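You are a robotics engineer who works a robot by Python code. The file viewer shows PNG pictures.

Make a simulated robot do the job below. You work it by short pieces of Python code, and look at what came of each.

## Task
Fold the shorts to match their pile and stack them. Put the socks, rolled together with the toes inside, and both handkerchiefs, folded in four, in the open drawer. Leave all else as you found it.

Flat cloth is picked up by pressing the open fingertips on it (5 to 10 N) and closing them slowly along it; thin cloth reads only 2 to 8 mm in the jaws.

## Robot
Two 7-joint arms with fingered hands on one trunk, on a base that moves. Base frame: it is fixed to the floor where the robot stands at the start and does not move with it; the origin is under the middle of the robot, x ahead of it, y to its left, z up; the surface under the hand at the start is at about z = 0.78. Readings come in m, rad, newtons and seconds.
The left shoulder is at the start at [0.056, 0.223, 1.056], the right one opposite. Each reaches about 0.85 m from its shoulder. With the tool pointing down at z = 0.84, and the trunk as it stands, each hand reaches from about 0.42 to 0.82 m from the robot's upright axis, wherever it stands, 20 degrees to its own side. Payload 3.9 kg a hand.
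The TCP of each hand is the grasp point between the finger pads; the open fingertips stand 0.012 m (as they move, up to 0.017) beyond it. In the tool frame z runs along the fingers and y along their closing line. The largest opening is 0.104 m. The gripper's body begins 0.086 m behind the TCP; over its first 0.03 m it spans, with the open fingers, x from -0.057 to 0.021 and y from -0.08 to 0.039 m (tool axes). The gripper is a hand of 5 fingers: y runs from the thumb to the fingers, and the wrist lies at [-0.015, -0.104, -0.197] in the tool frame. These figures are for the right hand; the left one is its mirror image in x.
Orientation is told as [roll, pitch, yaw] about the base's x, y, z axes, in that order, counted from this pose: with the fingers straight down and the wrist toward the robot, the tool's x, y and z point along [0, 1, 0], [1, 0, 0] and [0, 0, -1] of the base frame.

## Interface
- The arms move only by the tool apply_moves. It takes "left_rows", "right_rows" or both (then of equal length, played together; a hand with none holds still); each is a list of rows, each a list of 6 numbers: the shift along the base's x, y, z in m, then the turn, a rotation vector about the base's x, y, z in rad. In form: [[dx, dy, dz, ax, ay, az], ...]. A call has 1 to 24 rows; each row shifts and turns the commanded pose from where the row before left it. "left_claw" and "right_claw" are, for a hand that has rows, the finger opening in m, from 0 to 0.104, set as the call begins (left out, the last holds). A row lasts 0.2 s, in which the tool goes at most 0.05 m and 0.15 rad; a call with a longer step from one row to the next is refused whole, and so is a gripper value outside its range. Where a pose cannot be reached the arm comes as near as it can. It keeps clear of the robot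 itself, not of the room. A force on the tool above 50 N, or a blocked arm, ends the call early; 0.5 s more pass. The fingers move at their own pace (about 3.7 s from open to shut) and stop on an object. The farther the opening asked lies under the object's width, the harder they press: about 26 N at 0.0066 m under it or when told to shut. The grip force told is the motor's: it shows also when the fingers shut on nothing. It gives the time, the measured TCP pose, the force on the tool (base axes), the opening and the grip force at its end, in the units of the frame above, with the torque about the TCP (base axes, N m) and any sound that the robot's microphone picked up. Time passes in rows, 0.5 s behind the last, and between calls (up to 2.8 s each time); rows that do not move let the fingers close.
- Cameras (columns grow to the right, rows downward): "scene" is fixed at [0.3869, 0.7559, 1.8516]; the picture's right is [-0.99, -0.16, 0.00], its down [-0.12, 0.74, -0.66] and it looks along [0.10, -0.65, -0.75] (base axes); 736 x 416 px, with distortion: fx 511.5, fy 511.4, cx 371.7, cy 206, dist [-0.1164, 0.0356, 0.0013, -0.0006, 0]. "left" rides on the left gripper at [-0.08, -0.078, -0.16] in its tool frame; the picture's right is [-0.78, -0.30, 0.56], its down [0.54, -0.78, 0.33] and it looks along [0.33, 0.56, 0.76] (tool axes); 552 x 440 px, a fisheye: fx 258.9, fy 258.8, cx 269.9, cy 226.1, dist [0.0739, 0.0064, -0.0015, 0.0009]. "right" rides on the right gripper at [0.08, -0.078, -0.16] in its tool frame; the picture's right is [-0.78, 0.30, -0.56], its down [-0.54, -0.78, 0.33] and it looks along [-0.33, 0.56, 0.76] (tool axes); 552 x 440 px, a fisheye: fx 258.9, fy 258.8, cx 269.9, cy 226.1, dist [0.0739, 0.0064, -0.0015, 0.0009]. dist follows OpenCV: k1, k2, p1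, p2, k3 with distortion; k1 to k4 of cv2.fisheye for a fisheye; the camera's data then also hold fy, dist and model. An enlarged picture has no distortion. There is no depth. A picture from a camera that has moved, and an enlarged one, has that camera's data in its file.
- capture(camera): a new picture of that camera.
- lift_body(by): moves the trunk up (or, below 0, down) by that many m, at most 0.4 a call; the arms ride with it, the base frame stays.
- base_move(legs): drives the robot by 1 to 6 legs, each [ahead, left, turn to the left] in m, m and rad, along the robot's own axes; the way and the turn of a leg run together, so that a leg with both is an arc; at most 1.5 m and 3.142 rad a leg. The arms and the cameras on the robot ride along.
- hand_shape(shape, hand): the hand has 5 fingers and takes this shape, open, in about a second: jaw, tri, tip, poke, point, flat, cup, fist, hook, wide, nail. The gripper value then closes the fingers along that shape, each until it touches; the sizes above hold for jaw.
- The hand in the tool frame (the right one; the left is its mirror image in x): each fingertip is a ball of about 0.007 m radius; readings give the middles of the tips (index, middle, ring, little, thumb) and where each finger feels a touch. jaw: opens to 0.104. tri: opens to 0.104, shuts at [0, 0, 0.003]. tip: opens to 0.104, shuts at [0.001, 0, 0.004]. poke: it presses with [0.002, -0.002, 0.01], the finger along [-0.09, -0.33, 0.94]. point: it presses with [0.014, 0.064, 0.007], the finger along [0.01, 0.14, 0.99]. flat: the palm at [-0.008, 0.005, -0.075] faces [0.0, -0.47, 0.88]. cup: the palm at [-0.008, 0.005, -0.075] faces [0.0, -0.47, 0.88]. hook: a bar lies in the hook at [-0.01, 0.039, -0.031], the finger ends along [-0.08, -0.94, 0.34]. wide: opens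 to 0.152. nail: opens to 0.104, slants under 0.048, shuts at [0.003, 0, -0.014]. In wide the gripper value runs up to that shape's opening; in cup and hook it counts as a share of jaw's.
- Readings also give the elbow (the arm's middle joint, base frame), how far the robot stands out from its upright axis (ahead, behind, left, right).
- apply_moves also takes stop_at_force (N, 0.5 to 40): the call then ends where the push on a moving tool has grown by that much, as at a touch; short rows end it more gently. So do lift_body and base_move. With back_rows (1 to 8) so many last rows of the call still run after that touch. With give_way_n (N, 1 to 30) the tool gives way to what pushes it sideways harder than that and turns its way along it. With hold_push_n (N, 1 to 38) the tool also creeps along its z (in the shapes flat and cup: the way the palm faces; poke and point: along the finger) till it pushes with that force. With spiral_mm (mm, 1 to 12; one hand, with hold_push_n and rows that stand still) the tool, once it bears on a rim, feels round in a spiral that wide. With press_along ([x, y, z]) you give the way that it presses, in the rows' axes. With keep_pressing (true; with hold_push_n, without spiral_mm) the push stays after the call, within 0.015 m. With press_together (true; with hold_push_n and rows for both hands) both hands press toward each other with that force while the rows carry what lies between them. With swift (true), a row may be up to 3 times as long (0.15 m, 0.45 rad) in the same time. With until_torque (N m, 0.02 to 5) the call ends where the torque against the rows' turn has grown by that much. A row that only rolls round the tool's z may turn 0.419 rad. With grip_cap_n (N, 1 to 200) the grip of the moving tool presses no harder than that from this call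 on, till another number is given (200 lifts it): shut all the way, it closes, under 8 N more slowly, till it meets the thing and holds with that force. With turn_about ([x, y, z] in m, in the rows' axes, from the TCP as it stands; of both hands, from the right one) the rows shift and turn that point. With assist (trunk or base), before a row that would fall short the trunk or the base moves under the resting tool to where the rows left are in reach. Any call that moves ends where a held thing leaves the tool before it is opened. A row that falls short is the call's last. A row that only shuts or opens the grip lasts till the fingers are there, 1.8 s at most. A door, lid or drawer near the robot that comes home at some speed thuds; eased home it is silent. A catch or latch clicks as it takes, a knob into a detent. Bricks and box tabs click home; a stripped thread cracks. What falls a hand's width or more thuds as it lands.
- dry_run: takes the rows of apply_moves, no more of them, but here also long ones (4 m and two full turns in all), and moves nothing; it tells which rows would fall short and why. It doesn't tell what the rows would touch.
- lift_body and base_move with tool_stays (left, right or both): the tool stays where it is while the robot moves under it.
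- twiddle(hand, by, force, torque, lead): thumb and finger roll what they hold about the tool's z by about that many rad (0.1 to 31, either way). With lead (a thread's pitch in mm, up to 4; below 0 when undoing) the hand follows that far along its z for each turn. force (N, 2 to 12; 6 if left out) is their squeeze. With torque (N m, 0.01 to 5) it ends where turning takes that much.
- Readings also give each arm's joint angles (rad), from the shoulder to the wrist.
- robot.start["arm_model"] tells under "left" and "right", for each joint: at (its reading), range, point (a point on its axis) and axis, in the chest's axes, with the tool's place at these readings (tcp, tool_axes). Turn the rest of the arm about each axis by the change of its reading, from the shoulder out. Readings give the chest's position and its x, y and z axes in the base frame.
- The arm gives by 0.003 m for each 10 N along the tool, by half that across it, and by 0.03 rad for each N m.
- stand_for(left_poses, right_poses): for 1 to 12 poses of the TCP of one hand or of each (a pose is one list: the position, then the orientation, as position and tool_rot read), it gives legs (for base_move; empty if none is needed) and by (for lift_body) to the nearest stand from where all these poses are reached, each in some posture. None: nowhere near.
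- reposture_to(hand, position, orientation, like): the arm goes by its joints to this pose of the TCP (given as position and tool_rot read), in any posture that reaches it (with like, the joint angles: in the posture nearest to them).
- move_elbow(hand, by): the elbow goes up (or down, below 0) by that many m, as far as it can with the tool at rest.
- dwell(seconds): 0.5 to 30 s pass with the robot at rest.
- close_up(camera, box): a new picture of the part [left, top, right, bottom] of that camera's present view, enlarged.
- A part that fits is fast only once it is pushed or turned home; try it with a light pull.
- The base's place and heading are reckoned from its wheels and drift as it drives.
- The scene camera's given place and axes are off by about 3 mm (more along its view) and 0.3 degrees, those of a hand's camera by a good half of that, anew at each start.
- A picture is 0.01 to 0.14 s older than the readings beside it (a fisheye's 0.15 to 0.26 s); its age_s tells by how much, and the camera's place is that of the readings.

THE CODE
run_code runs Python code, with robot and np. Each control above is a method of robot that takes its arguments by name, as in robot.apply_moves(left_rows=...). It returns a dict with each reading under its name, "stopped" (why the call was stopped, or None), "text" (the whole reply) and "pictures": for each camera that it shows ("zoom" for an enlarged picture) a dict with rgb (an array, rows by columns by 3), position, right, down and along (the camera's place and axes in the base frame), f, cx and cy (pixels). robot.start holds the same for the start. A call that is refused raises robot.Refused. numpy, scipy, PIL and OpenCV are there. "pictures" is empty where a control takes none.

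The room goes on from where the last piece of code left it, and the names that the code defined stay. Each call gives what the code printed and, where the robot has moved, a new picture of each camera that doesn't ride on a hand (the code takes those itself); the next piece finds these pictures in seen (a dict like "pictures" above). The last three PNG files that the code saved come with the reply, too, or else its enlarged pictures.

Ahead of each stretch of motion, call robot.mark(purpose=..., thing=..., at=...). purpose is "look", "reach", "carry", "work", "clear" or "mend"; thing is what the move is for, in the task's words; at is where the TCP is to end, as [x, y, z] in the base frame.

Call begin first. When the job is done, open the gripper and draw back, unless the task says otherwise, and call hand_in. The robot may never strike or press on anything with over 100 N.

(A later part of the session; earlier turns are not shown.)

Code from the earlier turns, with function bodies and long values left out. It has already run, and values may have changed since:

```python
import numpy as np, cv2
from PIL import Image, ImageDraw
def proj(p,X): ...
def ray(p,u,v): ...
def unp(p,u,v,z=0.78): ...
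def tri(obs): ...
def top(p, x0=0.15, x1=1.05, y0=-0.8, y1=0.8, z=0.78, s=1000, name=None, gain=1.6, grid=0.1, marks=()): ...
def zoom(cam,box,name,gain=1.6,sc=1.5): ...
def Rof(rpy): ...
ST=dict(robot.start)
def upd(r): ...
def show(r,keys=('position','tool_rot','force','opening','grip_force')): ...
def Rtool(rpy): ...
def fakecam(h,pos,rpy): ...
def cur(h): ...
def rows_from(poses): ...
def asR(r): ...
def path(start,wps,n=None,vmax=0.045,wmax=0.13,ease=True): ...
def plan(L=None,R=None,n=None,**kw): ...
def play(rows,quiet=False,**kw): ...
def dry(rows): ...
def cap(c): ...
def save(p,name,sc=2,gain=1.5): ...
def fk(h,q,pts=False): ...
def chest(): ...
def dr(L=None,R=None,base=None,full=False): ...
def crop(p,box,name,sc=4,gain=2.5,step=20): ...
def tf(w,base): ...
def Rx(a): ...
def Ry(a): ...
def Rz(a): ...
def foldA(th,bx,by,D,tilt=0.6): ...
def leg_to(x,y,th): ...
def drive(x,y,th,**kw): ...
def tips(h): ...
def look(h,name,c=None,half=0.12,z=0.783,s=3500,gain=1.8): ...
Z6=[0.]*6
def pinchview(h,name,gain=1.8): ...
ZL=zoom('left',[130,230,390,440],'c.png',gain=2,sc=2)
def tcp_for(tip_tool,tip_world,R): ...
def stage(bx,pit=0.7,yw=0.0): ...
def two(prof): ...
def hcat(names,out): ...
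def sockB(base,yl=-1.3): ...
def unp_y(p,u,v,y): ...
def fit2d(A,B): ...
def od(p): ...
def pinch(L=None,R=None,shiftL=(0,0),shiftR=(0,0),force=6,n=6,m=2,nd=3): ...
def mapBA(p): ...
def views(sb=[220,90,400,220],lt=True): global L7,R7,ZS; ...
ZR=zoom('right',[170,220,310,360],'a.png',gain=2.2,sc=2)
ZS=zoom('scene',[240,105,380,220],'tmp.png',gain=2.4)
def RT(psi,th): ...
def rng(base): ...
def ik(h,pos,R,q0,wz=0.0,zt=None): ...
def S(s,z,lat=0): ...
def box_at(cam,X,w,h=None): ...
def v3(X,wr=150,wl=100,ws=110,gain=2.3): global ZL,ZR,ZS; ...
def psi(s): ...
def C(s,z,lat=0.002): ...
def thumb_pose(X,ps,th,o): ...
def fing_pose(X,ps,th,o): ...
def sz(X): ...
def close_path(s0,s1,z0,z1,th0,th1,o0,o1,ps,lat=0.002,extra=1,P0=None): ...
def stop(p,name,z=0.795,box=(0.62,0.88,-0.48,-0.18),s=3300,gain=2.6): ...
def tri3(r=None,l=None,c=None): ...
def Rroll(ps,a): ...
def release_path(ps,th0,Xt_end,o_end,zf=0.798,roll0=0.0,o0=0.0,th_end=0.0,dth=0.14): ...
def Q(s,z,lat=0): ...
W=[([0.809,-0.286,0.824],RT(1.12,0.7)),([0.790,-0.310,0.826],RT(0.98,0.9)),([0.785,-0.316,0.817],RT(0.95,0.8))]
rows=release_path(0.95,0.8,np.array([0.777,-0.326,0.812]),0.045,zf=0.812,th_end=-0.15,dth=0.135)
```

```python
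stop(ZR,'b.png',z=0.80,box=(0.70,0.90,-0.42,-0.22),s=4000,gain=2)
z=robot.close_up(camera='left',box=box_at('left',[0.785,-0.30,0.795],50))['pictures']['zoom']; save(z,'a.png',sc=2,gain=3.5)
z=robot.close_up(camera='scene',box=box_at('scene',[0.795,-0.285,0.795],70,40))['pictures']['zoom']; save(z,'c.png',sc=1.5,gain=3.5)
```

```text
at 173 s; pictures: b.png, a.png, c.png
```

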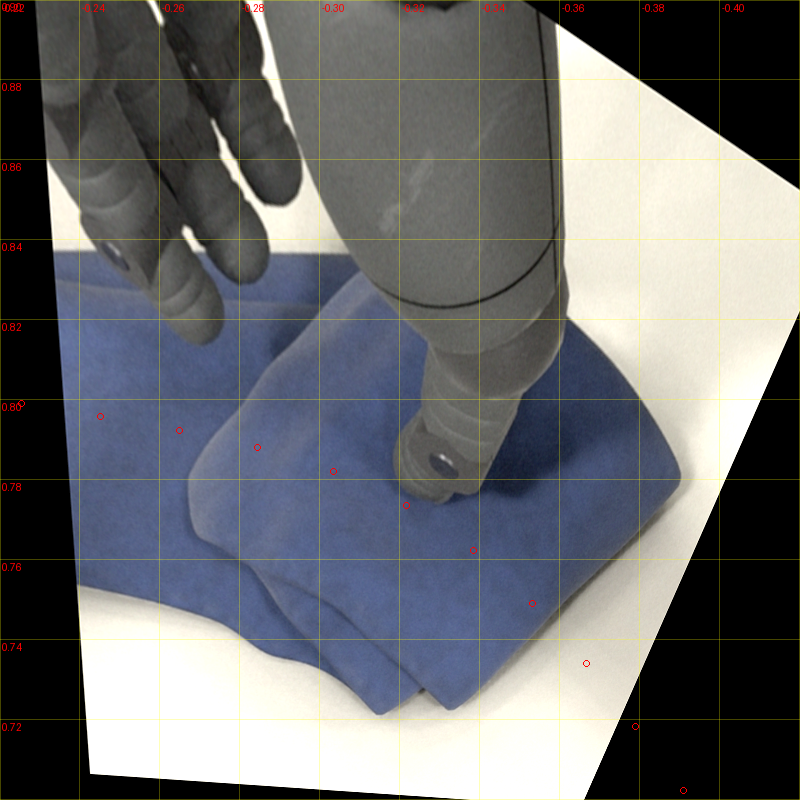

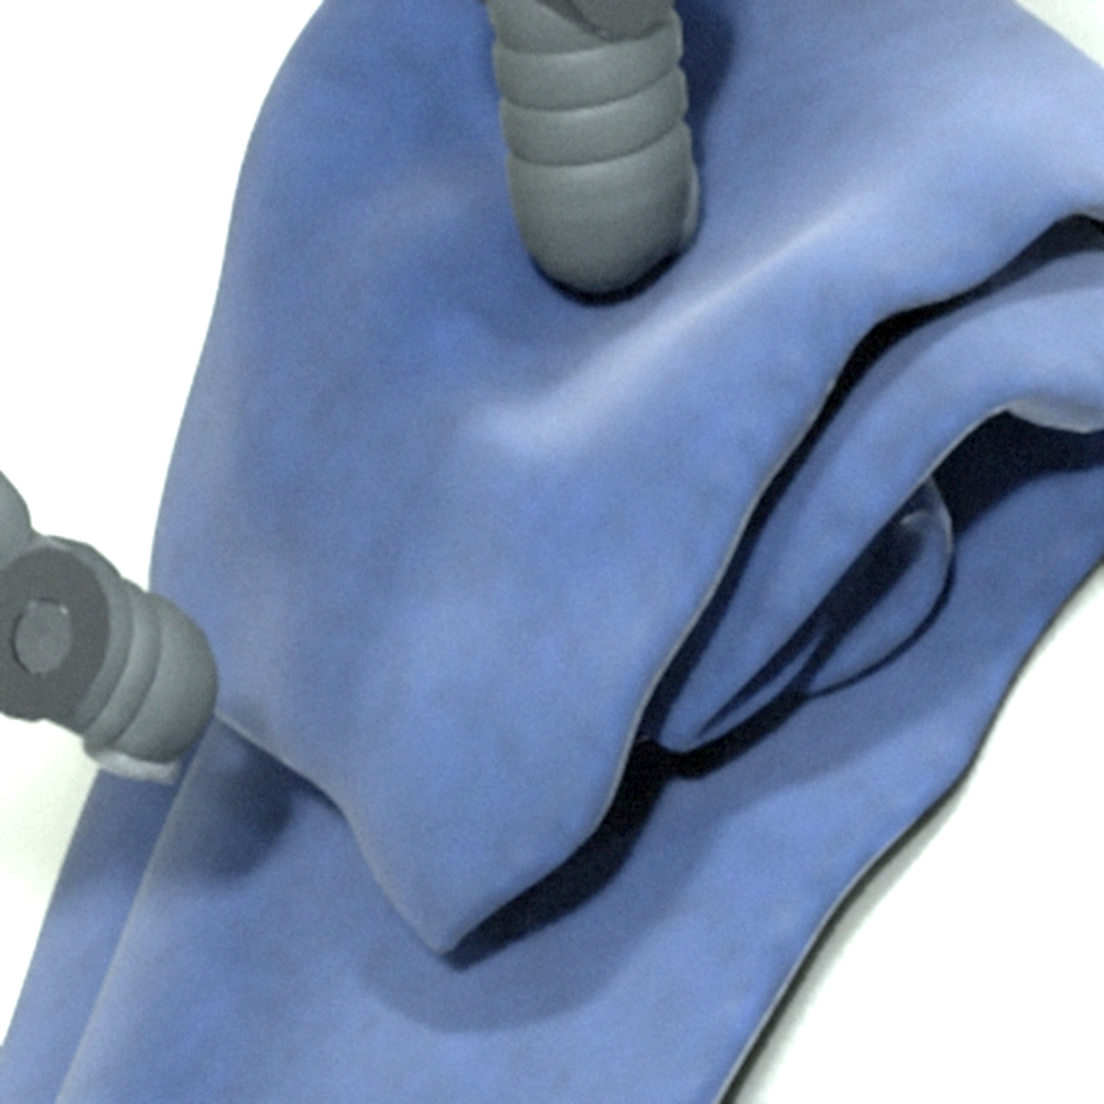

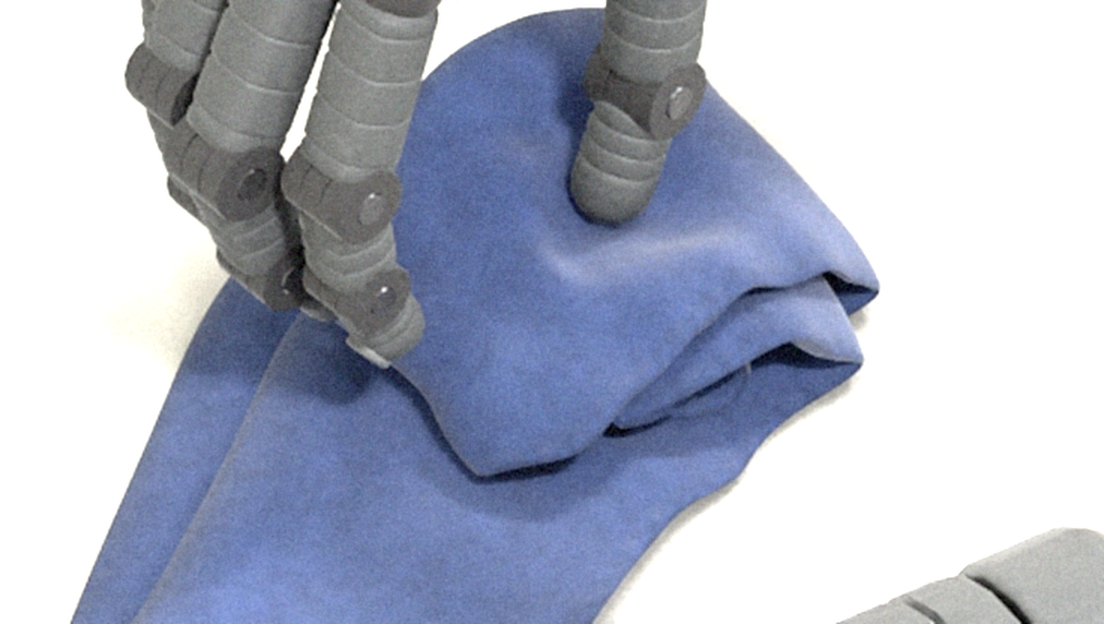

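```python
ps=0.88; e=np.array([np.cos(ps),np.sin(ps),0]); nl=np.array([-e[1],e[0],0])
Xa=np.array([0.802,-0.272,0.797]); o=0.1
poses=[cur('right')]; F0=tips('right')[0]*0.65+tips('right')[1]*0.35
for k in range(1,11):
    f=k/10; o_=0.045+0.055*f; X=F0+(Xa+[0,0,0.003]-F0)*f
    poses.append(fing_pose(X,0.95-0.07*f,min(0.22,-0.15+0.13*k),o_))
poses.append(fing_pose(Xa-0.004*e,ps,0.17,o))
for k in range(1,7): poses.append(fing_pose(Xa-(0.004+0.0105*k)*e,ps,0.17-0.015*k,o))
rows={'right_rows':rows_from(poses)}
robot.mark(purpose='work',thing='socks',at=[float(v) for v in poses[-1][0]])
if 'every row' in dry(rows):
    play(rows,right_claw=o); print(ST['right_elbow'],tips('right').round(3)); v3([0.755,-0.345,0.80],wr=190,wl=90)
```

```text
17 rows: every row is in reach
t 176.7 stopped: None
  left {'position': [0.658, -0.0351, 0.87], 'tool_rot': [0.002, 0.005, -0.888], 'force': [-0.1, -0.3, 0.2], 'opening': 0.0405, 'grip_force': 0.1}
  right {'position': [0.7229, -0.3676, 0.8065], 'tool_rot': [0.0, 0.078, 0.878], 'force': [0.0, 0.4, 0.0], 'opening': 0.0949, 'grip_force': 0.1}
  | right joints allow a turn about the tool's z of: [2.967, -2.793]
[0.47, -0.667, 1.001] [[ 0.754 -0.32   0.799]
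 [ 0.768 -0.331  0.798]
 [ 0.78  -0.341  0.802]
 [ 0.793 -0.351  0.82 ]
 [ 0.687 -0.412  0.809]]
at 177 s; pictures: scene, a.png, c.png
```

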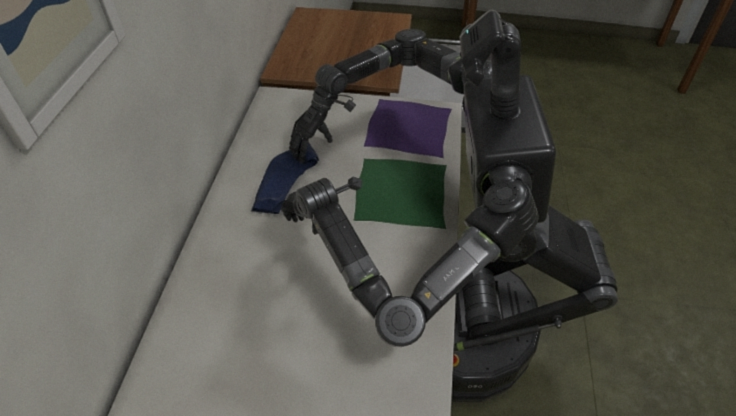

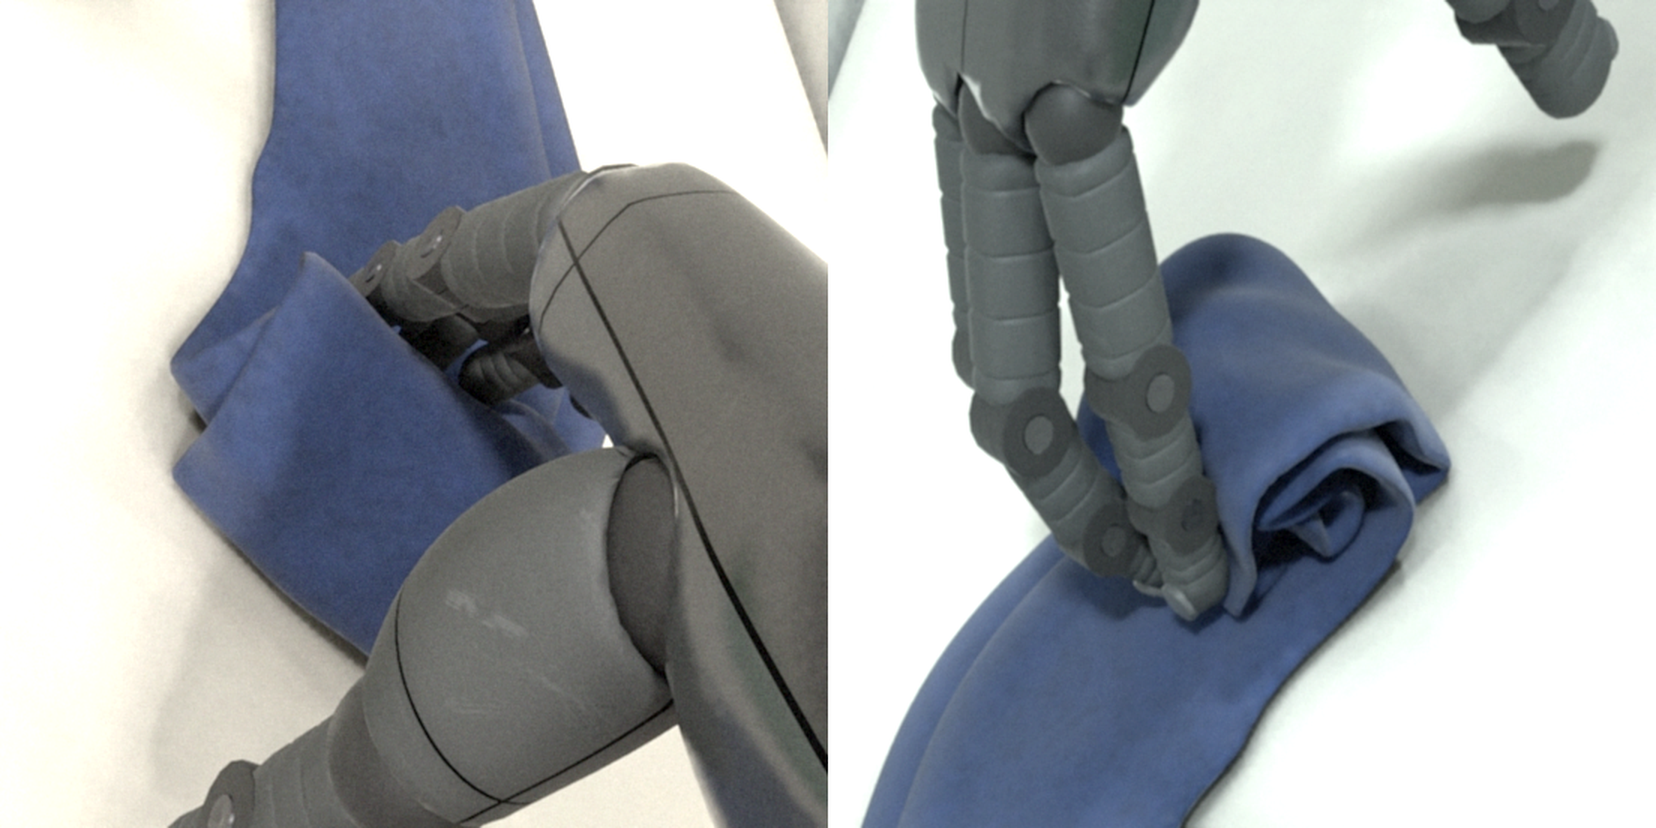

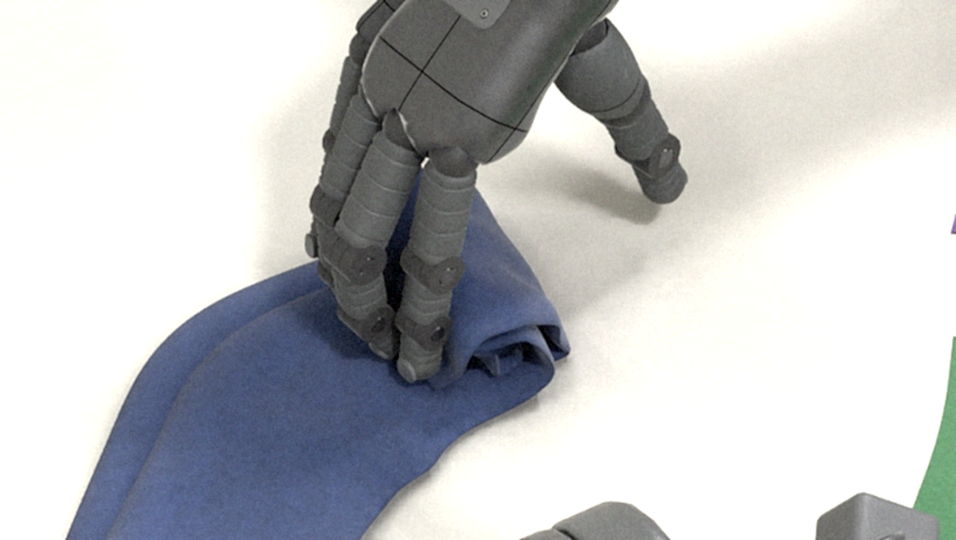

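```python
import inspect
print({k:v for k,v in ST.items() if k not in ('text','pictures')})
v3(np.array([0.76,-0.33,0.80]))
```

```text
{'stopped': None, 'time_s': 176.7, 'left_position': [0.658, -0.0351, 0.87], 'left_tool_rot': [0.002, 0.005, -0.888], 'left_force': [-0.1, -0.3, 0.2], 'left_wrist_torque': [0.08, 0.01, 0.04], 'left_opening': 0.0405, 'left_grip_force': 0.1, 'left_shape': 'jaw', 'left_fingertips': [[-0.0057, 0.0271, 0.0046], [0.0105, 0.0274, 0.0041], [0.027, 0.0268, 0.0004], [0.0428, 0.0297, -0.0124], [0.0004, -0.029, 0.0036]], 'left_joint angles': [1.286, 0.749, -0.953, 1.885, 1.354, -1.306, -0.021], 'left_elbow': [0.404, 0.258, 0.962], 'right_position': [0.7229, -0.3676, 0.8065], 'right_tool_rot': [0.0, 0.078, 0.878], 'right_force': [0.0, 0.4, 0.0], 'right_wrist_torque': [-0.05, -0.02, -0.03], 'right_opening': 0.0949, 'right_grip_force': 0.1, 'right_shape': 'jaw', 'right_fingertips': [[0.0059, 0.0569, 0.0033], [-0.0109, 0.0573, 0.0043], [-0.0269, 0.0568, 0.0004], [-0.0428, 0.0562, -0.0183], [-0.0001, -0.0571, 0.0021]], 'right_joint angles': [1.386, 1.016, -1.267, 1.808, 1.393, -1.054, 0.01], 'right_elbow': [0.47, -0.667, 1.001], 'trunk travel left (down, up)': [-0.182, 0.21], 'robot x, y, heading': [0.1741, -0.2113, 0.13], 'stands out': [0.61, 0.42, 0.51, 0.57], 'chest position': [0.1918, -0.2076, 1.0641], 'chest axes': [[0.9795, 0.125, -0.1582], [-0.1265, 0.992, 0.0007], [0.157, 0.0194, 0.9874]], 'arm_model': {'left': {'at': [1.89927, 0.17994, -1.39103, 1.71793, 1.11579, -1.71409, 1.46224], 'range': [[-1.15192, 2.96706], [-0.40143, 2.56563], [-2.56563, 2.56563], [0.03491, 2.51327], [-2.86234, 2.86234], [-2.00713, 2.00713], [-3.00197, 3.00197]], 'point': [[0.0388, 0.1551, 0.0003], [0.0388, 0.2246, 0.0002], [0.1303, 0.2422, 0.0314], [0.346, 0.264, 0.1089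], [0.3619, 0.1695, 0.1331], [0.3559, -0.0327, 0.1698], [0.3956, -0.0328, 0.1318]], 'axis': [[-0.0002, -1.0, 0.0015], [-0.3235, 0.0015, 0.9462], [-0.931, -0.1792, -0.3181], [0.3486, -0.1773, -0.9204], [0.0291, 0.9835, -0.1785], [-0.6883, -0.1097, -0.7171], [-0.7216, 0.0018, 0.6923]], 'slides': [False, False, False, False, False, False, False], 'tcp': [0.4905, -0.0482, -0.0082], 'tool_axes': [[0.0004, 1.0, -0.0022], [0.9872, 0.0, 0.1596], [0.1596, -0.0022, -0.9872]]}, 'right': {'at': [0.27576, 2.56005, -0.45152, 2.48029, 1.20724, -0.22358, 1.24913], 'range': [[-1.15192, 2.96706], [-0.40143, 2.56563], [-2.56563, 2.56563], [0.03491, 2.51327], [-2.86234, 2.86234], [-2.00713, 2.00713], [-3.00197, 3.00197]], 'point': [[0.0387, -0.152, 0.0007], [0.0387, -0.2215, 0.0008], [0.0162, -0.2754, 0.0799], [-0.0175, -0.4083, 0.2647], [0.0671, -0.4006, 0.2143], [0.2218, -0.3577, 0.0858], [0.2614, -0.3578, 0.0477]], 'axis': [[-0.0002, -1.0, 0.0015], [-0.9619, -0.0002, -0.2733], [-0.2285, -0.5481, 0.8046], [0.2848, 0.7527, 0.5936], [0.752, 0.2086, -0.6253], [0.6568, -0.316, 0.6846], [0.7212, -0.0017, -0.6927]], 'slides': [False, False, False, False, False, False, False], 'tcp': [0.3563, -0.3431, -0.0924], 'tool_axes': [[0.0012, 1.0, -0.0012], [0.9873, -0.001, 0.1591], [0.1591, -0.0014, -0.9873]]}}, "left joints allow a turn about the tool's z of": [3.142, -1.745], "right joints allow a turn about the tool's z of": [2.967, -2.793], 'left_mean force': [-0.17, -0.19, 0.18], 'right_mean force': [0.66, -0.23, 6.03], 'cut short': 'leg 1', 'right_touch': [None, None, None, None, [0.0032, -0.0157, 0.0128]]}
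at 177 s; pictures: a.png, c.png
```

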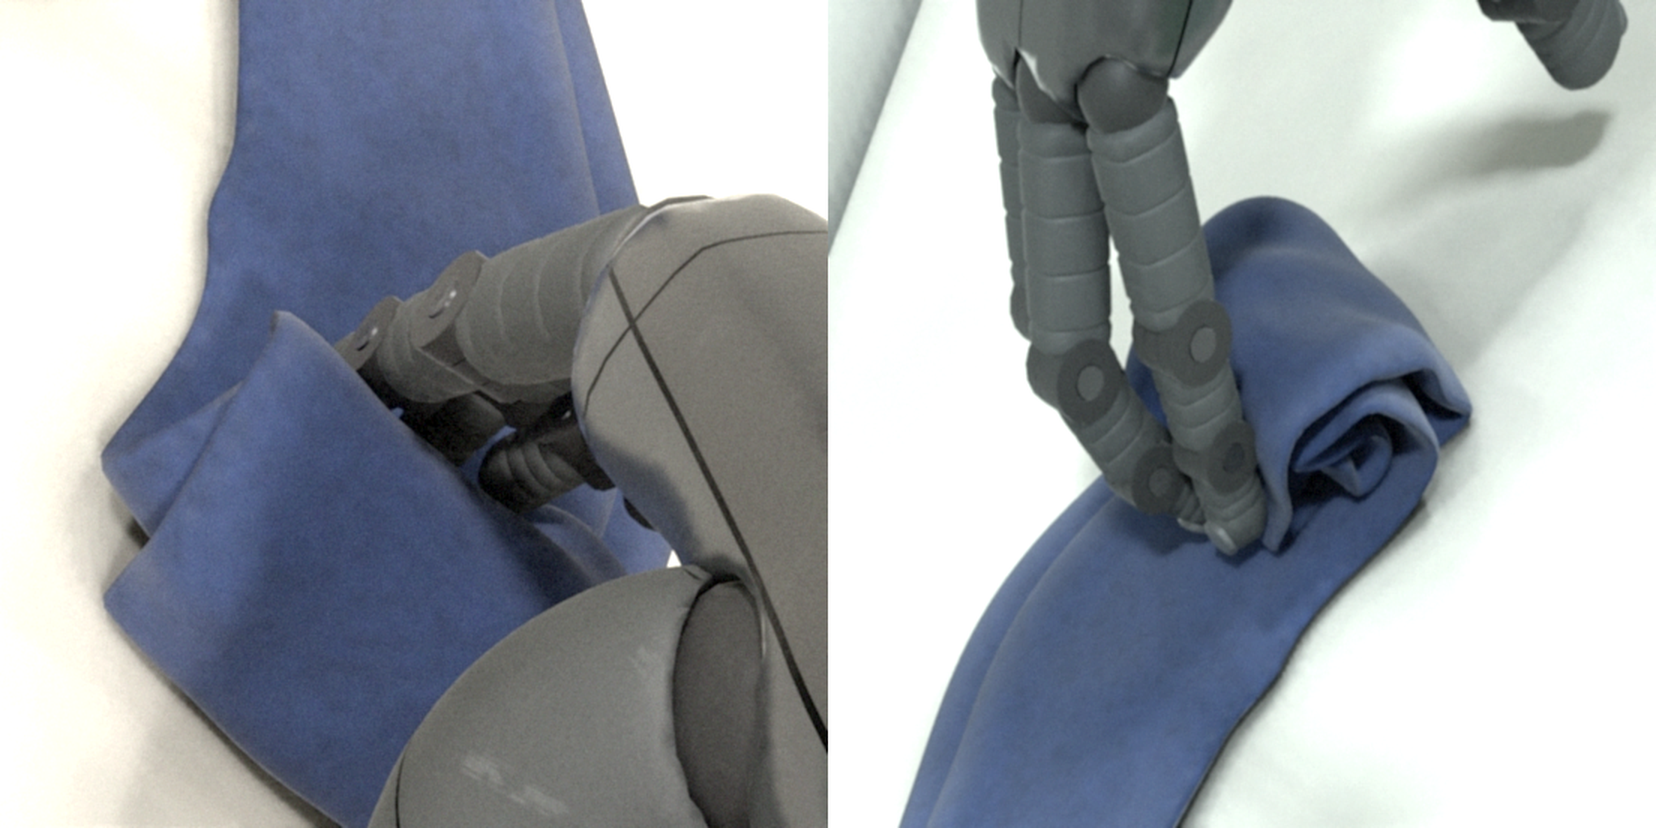

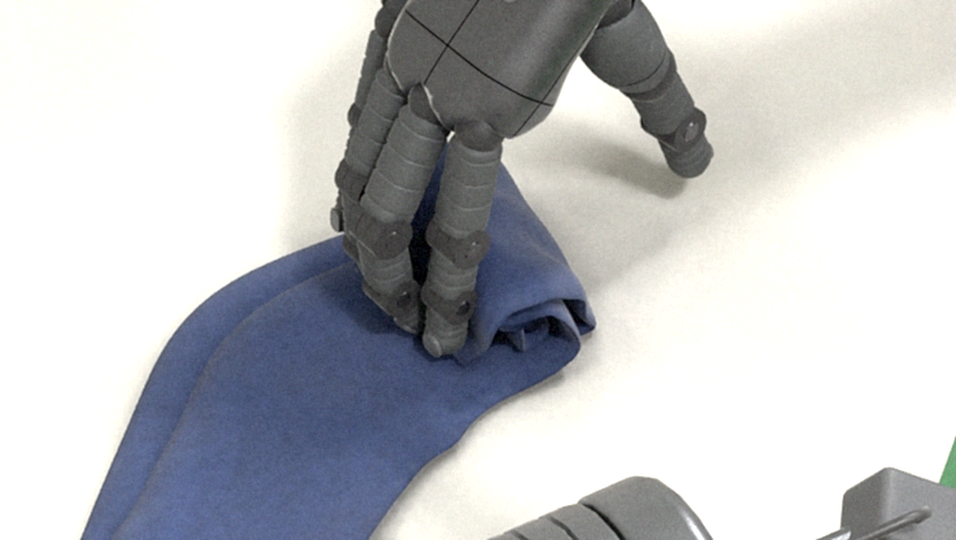

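```python
print(ZR['rgb'].shape, ZL['rgb'].shape, ZS['rgb'].shape)
pl=cap('left'); pr=cap('right')
top(od(cap('scene')),x0=0.62,x1=0.92,y0=-0.48,y1=-0.05,z=0.787,s=2200,name='t.png',grid=0.02,gain=1.5,marks=tips('right'))
top(pl,x0=0.62,x1=0.92,y0=-0.48,y1=-0.05,z=0.787,s=2200,name='u.png',grid=0.02,gain=1.5,marks=tips('right'))
print(tips('right').round(4))
```

```text
(552, 552, 3) (552, 552, 3) (416, 736, 3)
[[ 0.7544 -0.3204  0.7988]
 [ 0.7676 -0.3309  0.7977]
 [ 0.7797 -0.3412  0.8017]
 [ 0.7925 -0.3507  0.8204]
 [ 0.6865 -0.4116  0.8089]]
at 177 s; pictures: t.png, u.png
```

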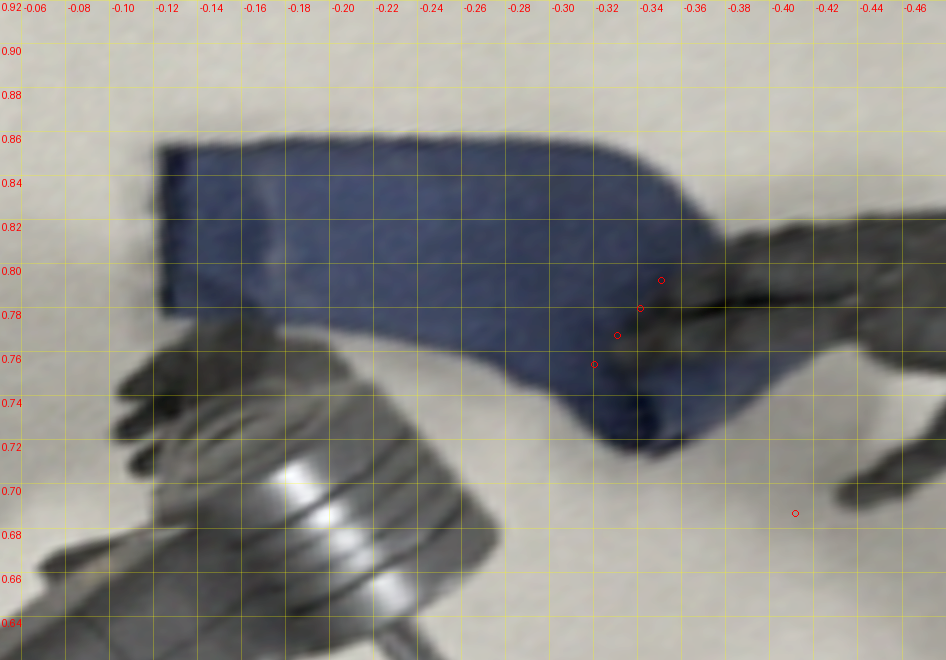

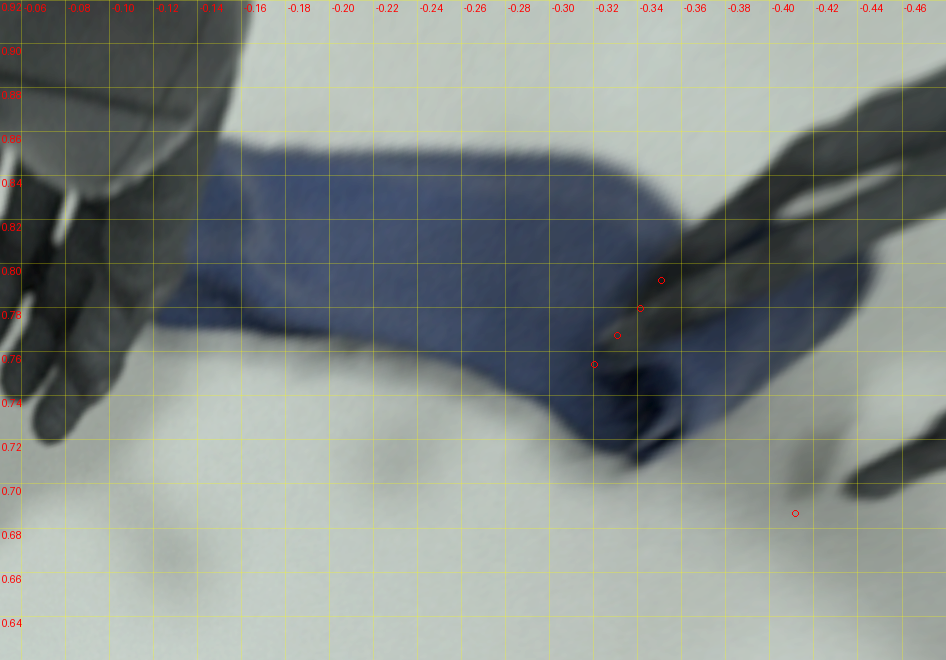

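```python
O=np.array([0.743,-0.352,0]); ps=0.80; e=np.array([np.cos(ps),np.sin(ps),0]); nl=np.array([-np.sin(ps),np.cos(ps),0])
def loc(X): X=np.array(X); return np.round([(X-O)@e,(X-O)@nl,X[2]],4)
for nm,kw in dict(Arear=dict(r=(106,597),l=(1470,412),c=(594,325)),Brear=dict(r=(103,457),l=(1437,458),c=(578,345)),Atopfront=dict(r=(280,315),l=(1295,435),c=(500,322)),Atoprear=dict(r=(150,545),l=(1425,375),c=(575,298))).items():
    _,X,er=tri3(**kw); print(nm,X,loc(X),er)
print([loc(t) for t in tips('right')])
# cross-section view at near end from left cam
def xsec(p,O,ps,lat,name,s0=-0.06,s1=0.06,z0=0.77,z1=0.85,sc=8000,gain=2.6):
    e=np.array([np.cos(ps),np.sin(ps),0]); nl=np.array([-np.sin(ps),np.cos(ps),0])
    W=int((s1-s0)*sc); H=int((z1-z0)*sc)
    S,Z=np.meshgrid(s1-(np.arange(W)+.5)/sc,z1-(np.arange(H)+.5)/sc)
    X=np.array([O[0],O[1],0])+S[...,None]*e+lat*nl+Z[...,None]*np.array([0,0,1.])
    uv=proj(p,X).astype(np.float32); im=cv2.remap(p['rgb'],uv[...,0],uv[...,1],cv2.INTER_CUBIC)
    I=Image.fromarray((255*np.clip(im/255.*gain,0,1)**0.8).astype(np.uint8)); D=ImageDraw.Draw(I,'RGBA')
    for s in np.arange(s0,s1+1e-9,0.01): D.line([((s1-s)*sc,0),((s1-s)*sc,H)],fill=(255,255,0,70)); D.text(((s1-s)*sc+2,2),f'{s:.2f}',fill=(255,0,0))
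    for z in np.arange(z0,z1+1e-9,0.01): D.line([(0,(z1-z)*sc),(W,(z1-z)*sc)],fill=(255,255,0,70)); D.text((2,(z1-z)*sc+1),f'{z:.2f}',fill=(255,0,0))
    I.save(name)
xsec(ZL,O,ps,0.03,'t.png')
top(ZR,x0=0.68,x1=0.84,y0=-0.43,y1=-0.27,z=0.80,s=5000,name='u.png',grid=0.02,gain=2.2,marks=tips('right'))
```

```text
Arear [ 0.709 -0.348  0.783] [-0.0208  0.0272  0.783 ] [array([ 5.2, -0. ]), array([ 0.9, -6.1]), array([0.7, 4.9])]
Brear [ 0.71  -0.328  0.791] [-0.0058  0.0404  0.791 ] [array([5.8, 0.3]), array([ 0.4, -8.5]), array([1. , 6.7])]
Atopfront [ 0.731 -0.315  0.814] [0.0182 0.0344 0.814 ] [array([5.6, 0.5]), array([-1.5,  0.8]), array([3.4, 1.6])]
Atoprear [ 0.713 -0.344  0.798] [-0.0152  0.0271  0.798 ] [array([13.9, -0.9]), array([ 2.1, -6.5]), array([3.5, 6.7])]
[array([0.0306, 0.0138, 0.7988]), array([ 0.0323, -0.0029,  0.7977]), array([ 0.0333, -0.0189,  0.8017]), array([ 0.0354, -0.0346,  0.8204]), array([-0.0821, -0.001 ,  0.8089])]
at 177 s; pictures: t.png, u.png
```

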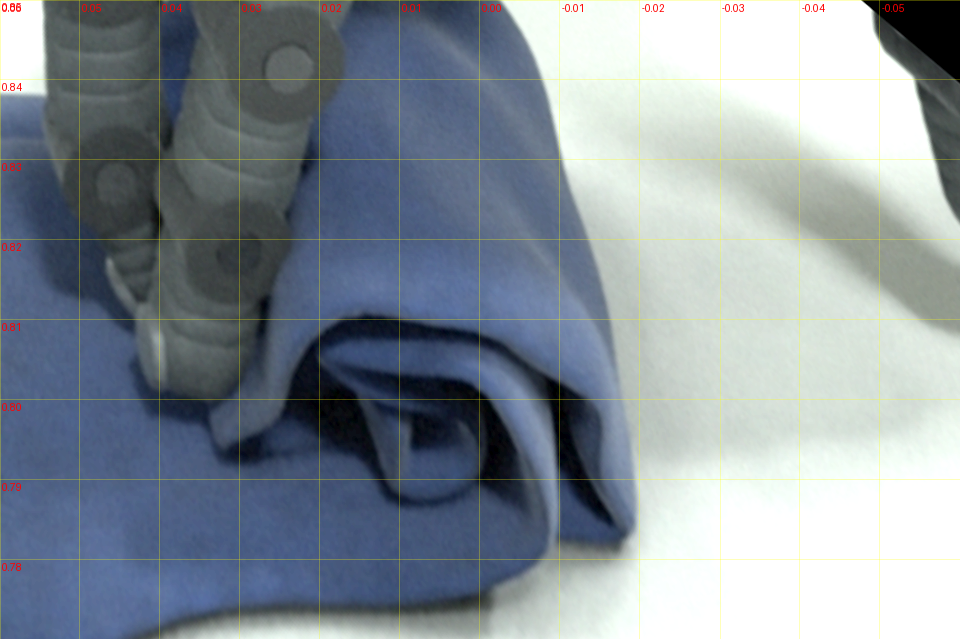

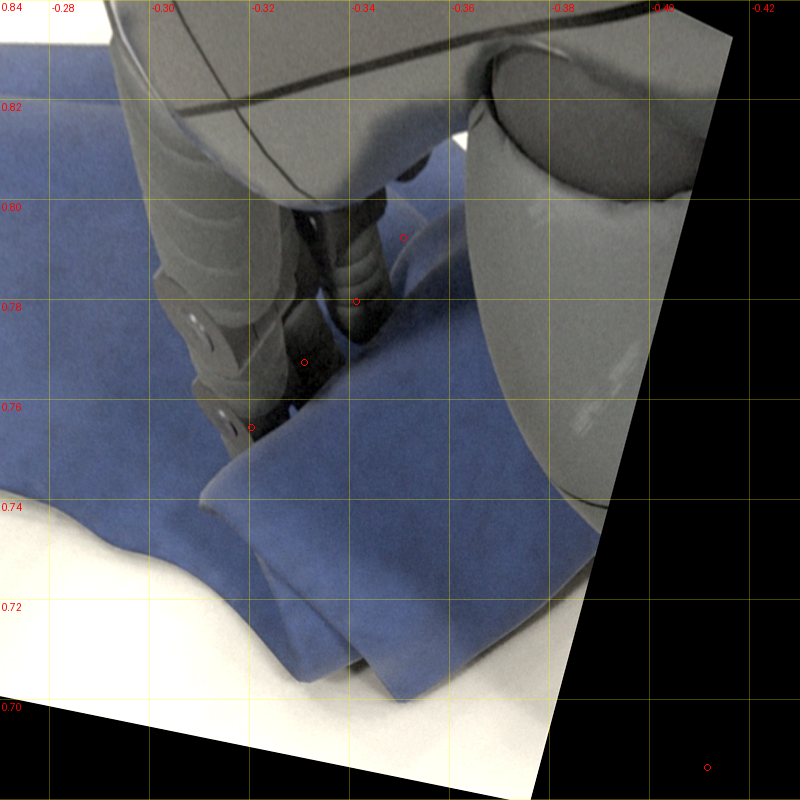

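```python
def W(s,z,lat=0.0,O_=None,ps_=None):
    O_=O if O_ is None else O_; p_=ps if ps_ is None else ps_
    return np.array([O_[0]+s*np.cos(p_)-lat*np.sin(p_),O_[1]+s*np.sin(p_)+lat*np.cos(p_),z])
poses=[cur('right')]
Fs=np.interp(np.arange(1,11),[0,2,5,8,10],[0.0315,0.036,0.034,0.027,0.023]); Fz=np.interp(np.arange(1,11),[0,2,5,8,10],[0.798,0.806,0.818,0.821,0.818])
Tz=np.interp(np.arange(1,11),[0,7,10],[0.809,0.793,0.7905])
for k in range(10):
    o=0.095-0.0054*(k+1); d=o+0.015; th=np.arcsin((Tz[k]-Fz[k])/d); p_=0.878+(0.82-0.878)*(k+1)/10
    poses.append(fing_pose(W(Fs[k],Fz[k],0.002-0.0004*k),p_,th,o))
rows={'right_rows':rows_from(poses)}
print(np.round(rows['right_rows'],3)); print(dry(rows))
robot.mark(purpose='reach',thing='socks',at=[float(v) for v in poses[-1][0]])
play(rows,right_claw=0.041)
print([loc(t) for t in tips('right')],ST['right_elbow'])
v3(W(0.0,0.80))
```

```text
[[ 0.009  0.001  0.002  0.025 -0.021 -0.006]
 [ 0.003  0.003  0.001  0.047 -0.039 -0.006]
 [ 0.001  0.001  0.001  0.052 -0.044 -0.006]
 [ 0.001  0.002  0.001  0.058 -0.05  -0.006]
 [ 0.002  0.002  0.001  0.066 -0.058 -0.006]
 [ 0.001  0.    -0.001  0.046 -0.041 -0.006]
 [ 0.001  0.001 -0.001  0.054 -0.049 -0.006]
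 [ 0.001  0.    -0.     0.047 -0.042 -0.006]
 [ 0.001  0.    -0.001  0.022 -0.02  -0.006]
 [ 0.001  0.    -0.001  0.027 -0.025 -0.006]]
10 rows: every row is in reach
every row is in reach
t 179.9 stopped: None
  left {'position': [0.6582, -0.0351, 0.8698], 'tool_rot': [0.002, 0.005, -0.888], 'force': [-0.1, -0.5, 0.2], 'opening': 0.0405, 'grip_force': 0.1}
  right {'position': [0.7429, -0.3552, 0.8073], 'tool_rot': [0.002, -0.513, 0.819], 'force': [-0.4, -1.7, 0.9], 'opening': 0.0202, 'grip_force': 0.8}
  | right joints allow a turn about the tool's z of: [0.0, 0.0]
[array([0.0126, 0.0051, 0.8113]), array([ 0.0151, -0.0127,  0.8124]), array([ 0.0073, -0.0292,  0.812 ]), array([ 0.0037, -0.0444,  0.8237]), array([-0.0171, -0.0027,  0.7975])] [0.405, -0.706, 0.979]
at 180 s; pictures: scene, a.png, c.png
```

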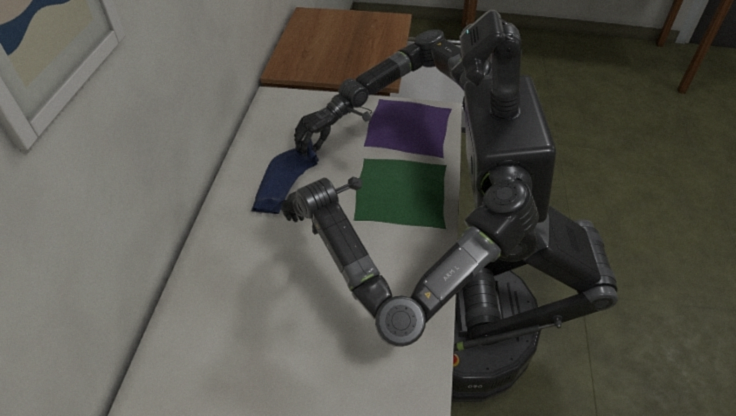

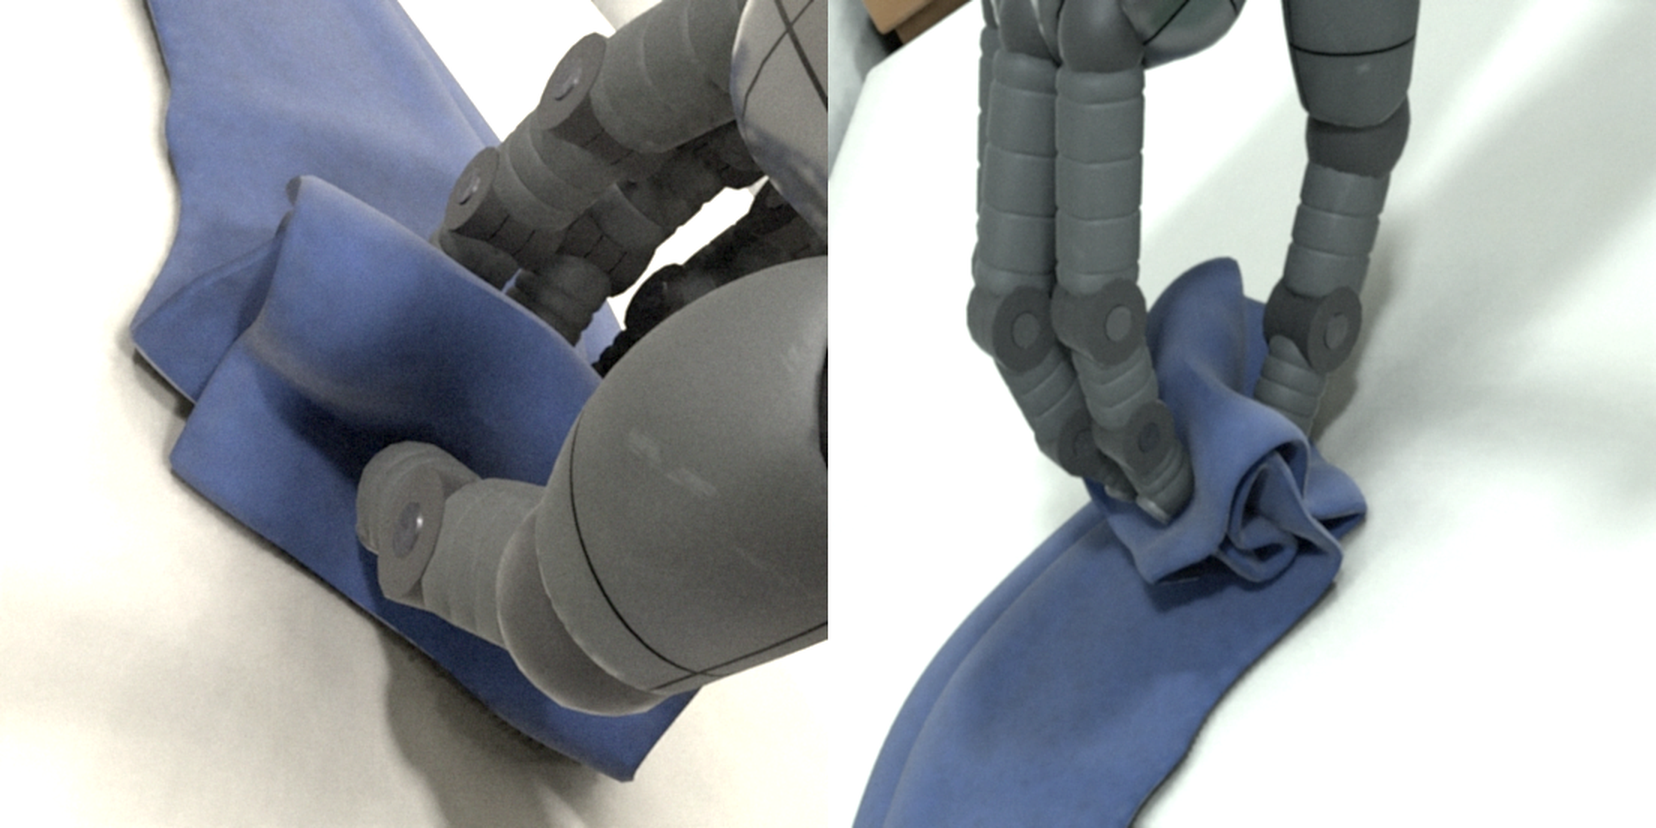

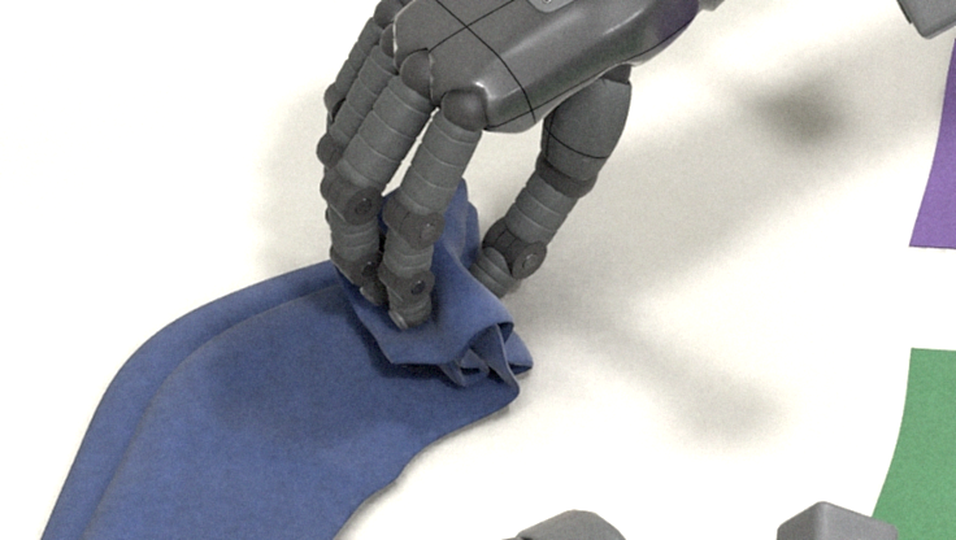

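```python
robot.mark(purpose='work',thing='socks',at=[0.783,-0.317,0.804])
r=upd(robot.apply_moves(right_rows=[[0,0,-0.001,0,0,0]]*2+[Z6]*2,right_claw=0.0)); show(r)
wp=[((0.745,-0.353,0.826),RT(0.83,-0.1)),((0.755,-0.344,0.831),RT(0.86,0.35)),((0.770,-0.330,0.816),RT(0.91,0.55)),((0.783,-0.317,0.805),RT(0.95,0.45))]
rows=plan(R=wp,vmax=0.012,wmax=0.13); print(len(rows['right_rows']),dry(rows))
play(rows)
print([loc(t) for t in tips('right')],ST['right_elbow'])
v3(W(0.04,0.80))
```

```text
t 181.2 stopped: None
  left {'position': [0.6582, -0.035, 0.8698], 'tool_rot': [0.002, 0.005, -0.888], 'force': [-0.1, -0.5, 0.4], 'opening': 0.0405, 'grip_force': 0.1}
  right {'position': [0.7426, -0.3554, 0.8051], 'tool_rot': [0.002, -0.513, 0.819], 'force': [-0.1, -1.8, 1.3], 'opening': 0.0063, 'grip_force': 25.9}
  | right joints allow a turn about the tool's z of: [0.0, 0.0]
12 rows: every row is in reach
12 every row is in reach
t 184.4 stopped: None
  left {'position': [0.6581, -0.0343, 0.8696], 'tool_rot': [0.0, 0.005, -0.888], 'force': [0.2, -0.6, 0.5], 'opening': 0.0405, 'grip_force': 0.1}
  right {'position': [0.783, -0.3158, 0.8055], 'tool_rot': [0.003, 0.45, 0.951], 'force': [-0.1, 1.1, 1.9], 'opening': 0.0, 'grip_force': 26.1}
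  | right joints allow a turn about the tool's z of: [2.443, -0.873]
[array([0.0575, 0.0041, 0.798 ]), array([ 0.059 , -0.0129,  0.7994]), array([ 0.057 , -0.0316,  0.8051]), array([ 0.0671, -0.0453,  0.8159]), array([ 0.0431, -0.0025,  0.8075])] [0.563, -0.5341, 1.014]
at 184 s; pictures: scene, a.png, c.png
```

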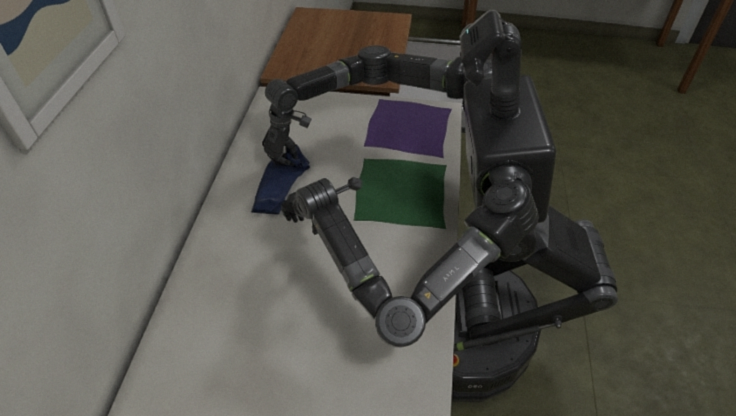

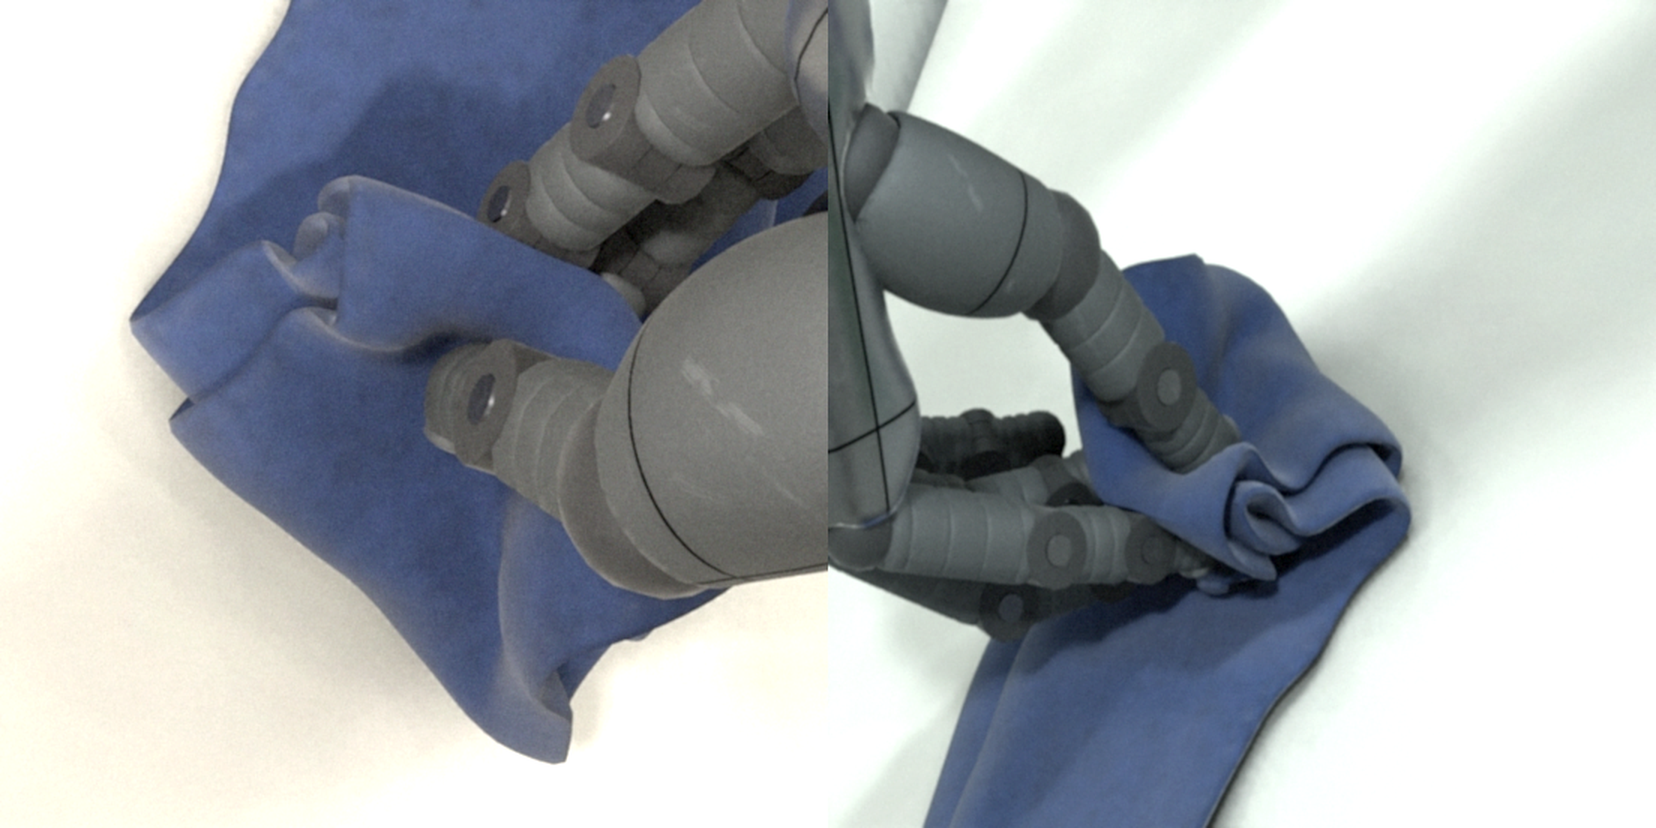

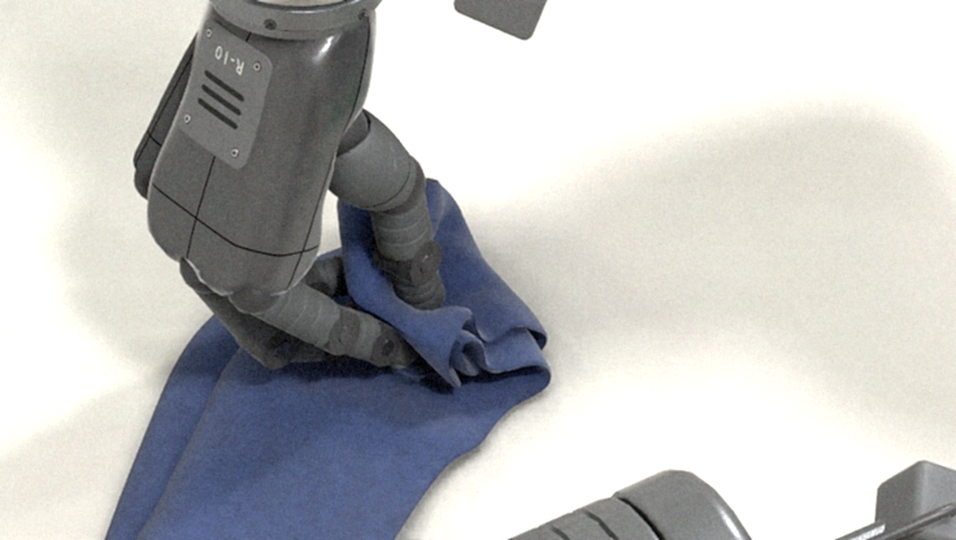

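```python
Z=zoom('left',box_at('left',W(0.05,0.797,0.02),50),'a.png',gain=3.5,sc=1.6)
Z2=zoom('scene',box_at('scene',W(0.05,0.797,0.02),60,34),'c.png',gain=3.5,sc=1.4)
print([np.round(proj(Z,t)*1.6) for t in tips('right')])
```

```text
a.png (552, 552, 3) 1.6
c.png (416, 736, 3) 1.4
[array([326., 469.]), array([250., 414.]), array([175., 306.]), array([ 20., 260.]), array([354., 286.])]
at 184 s; pictures: a.png, c.png
```

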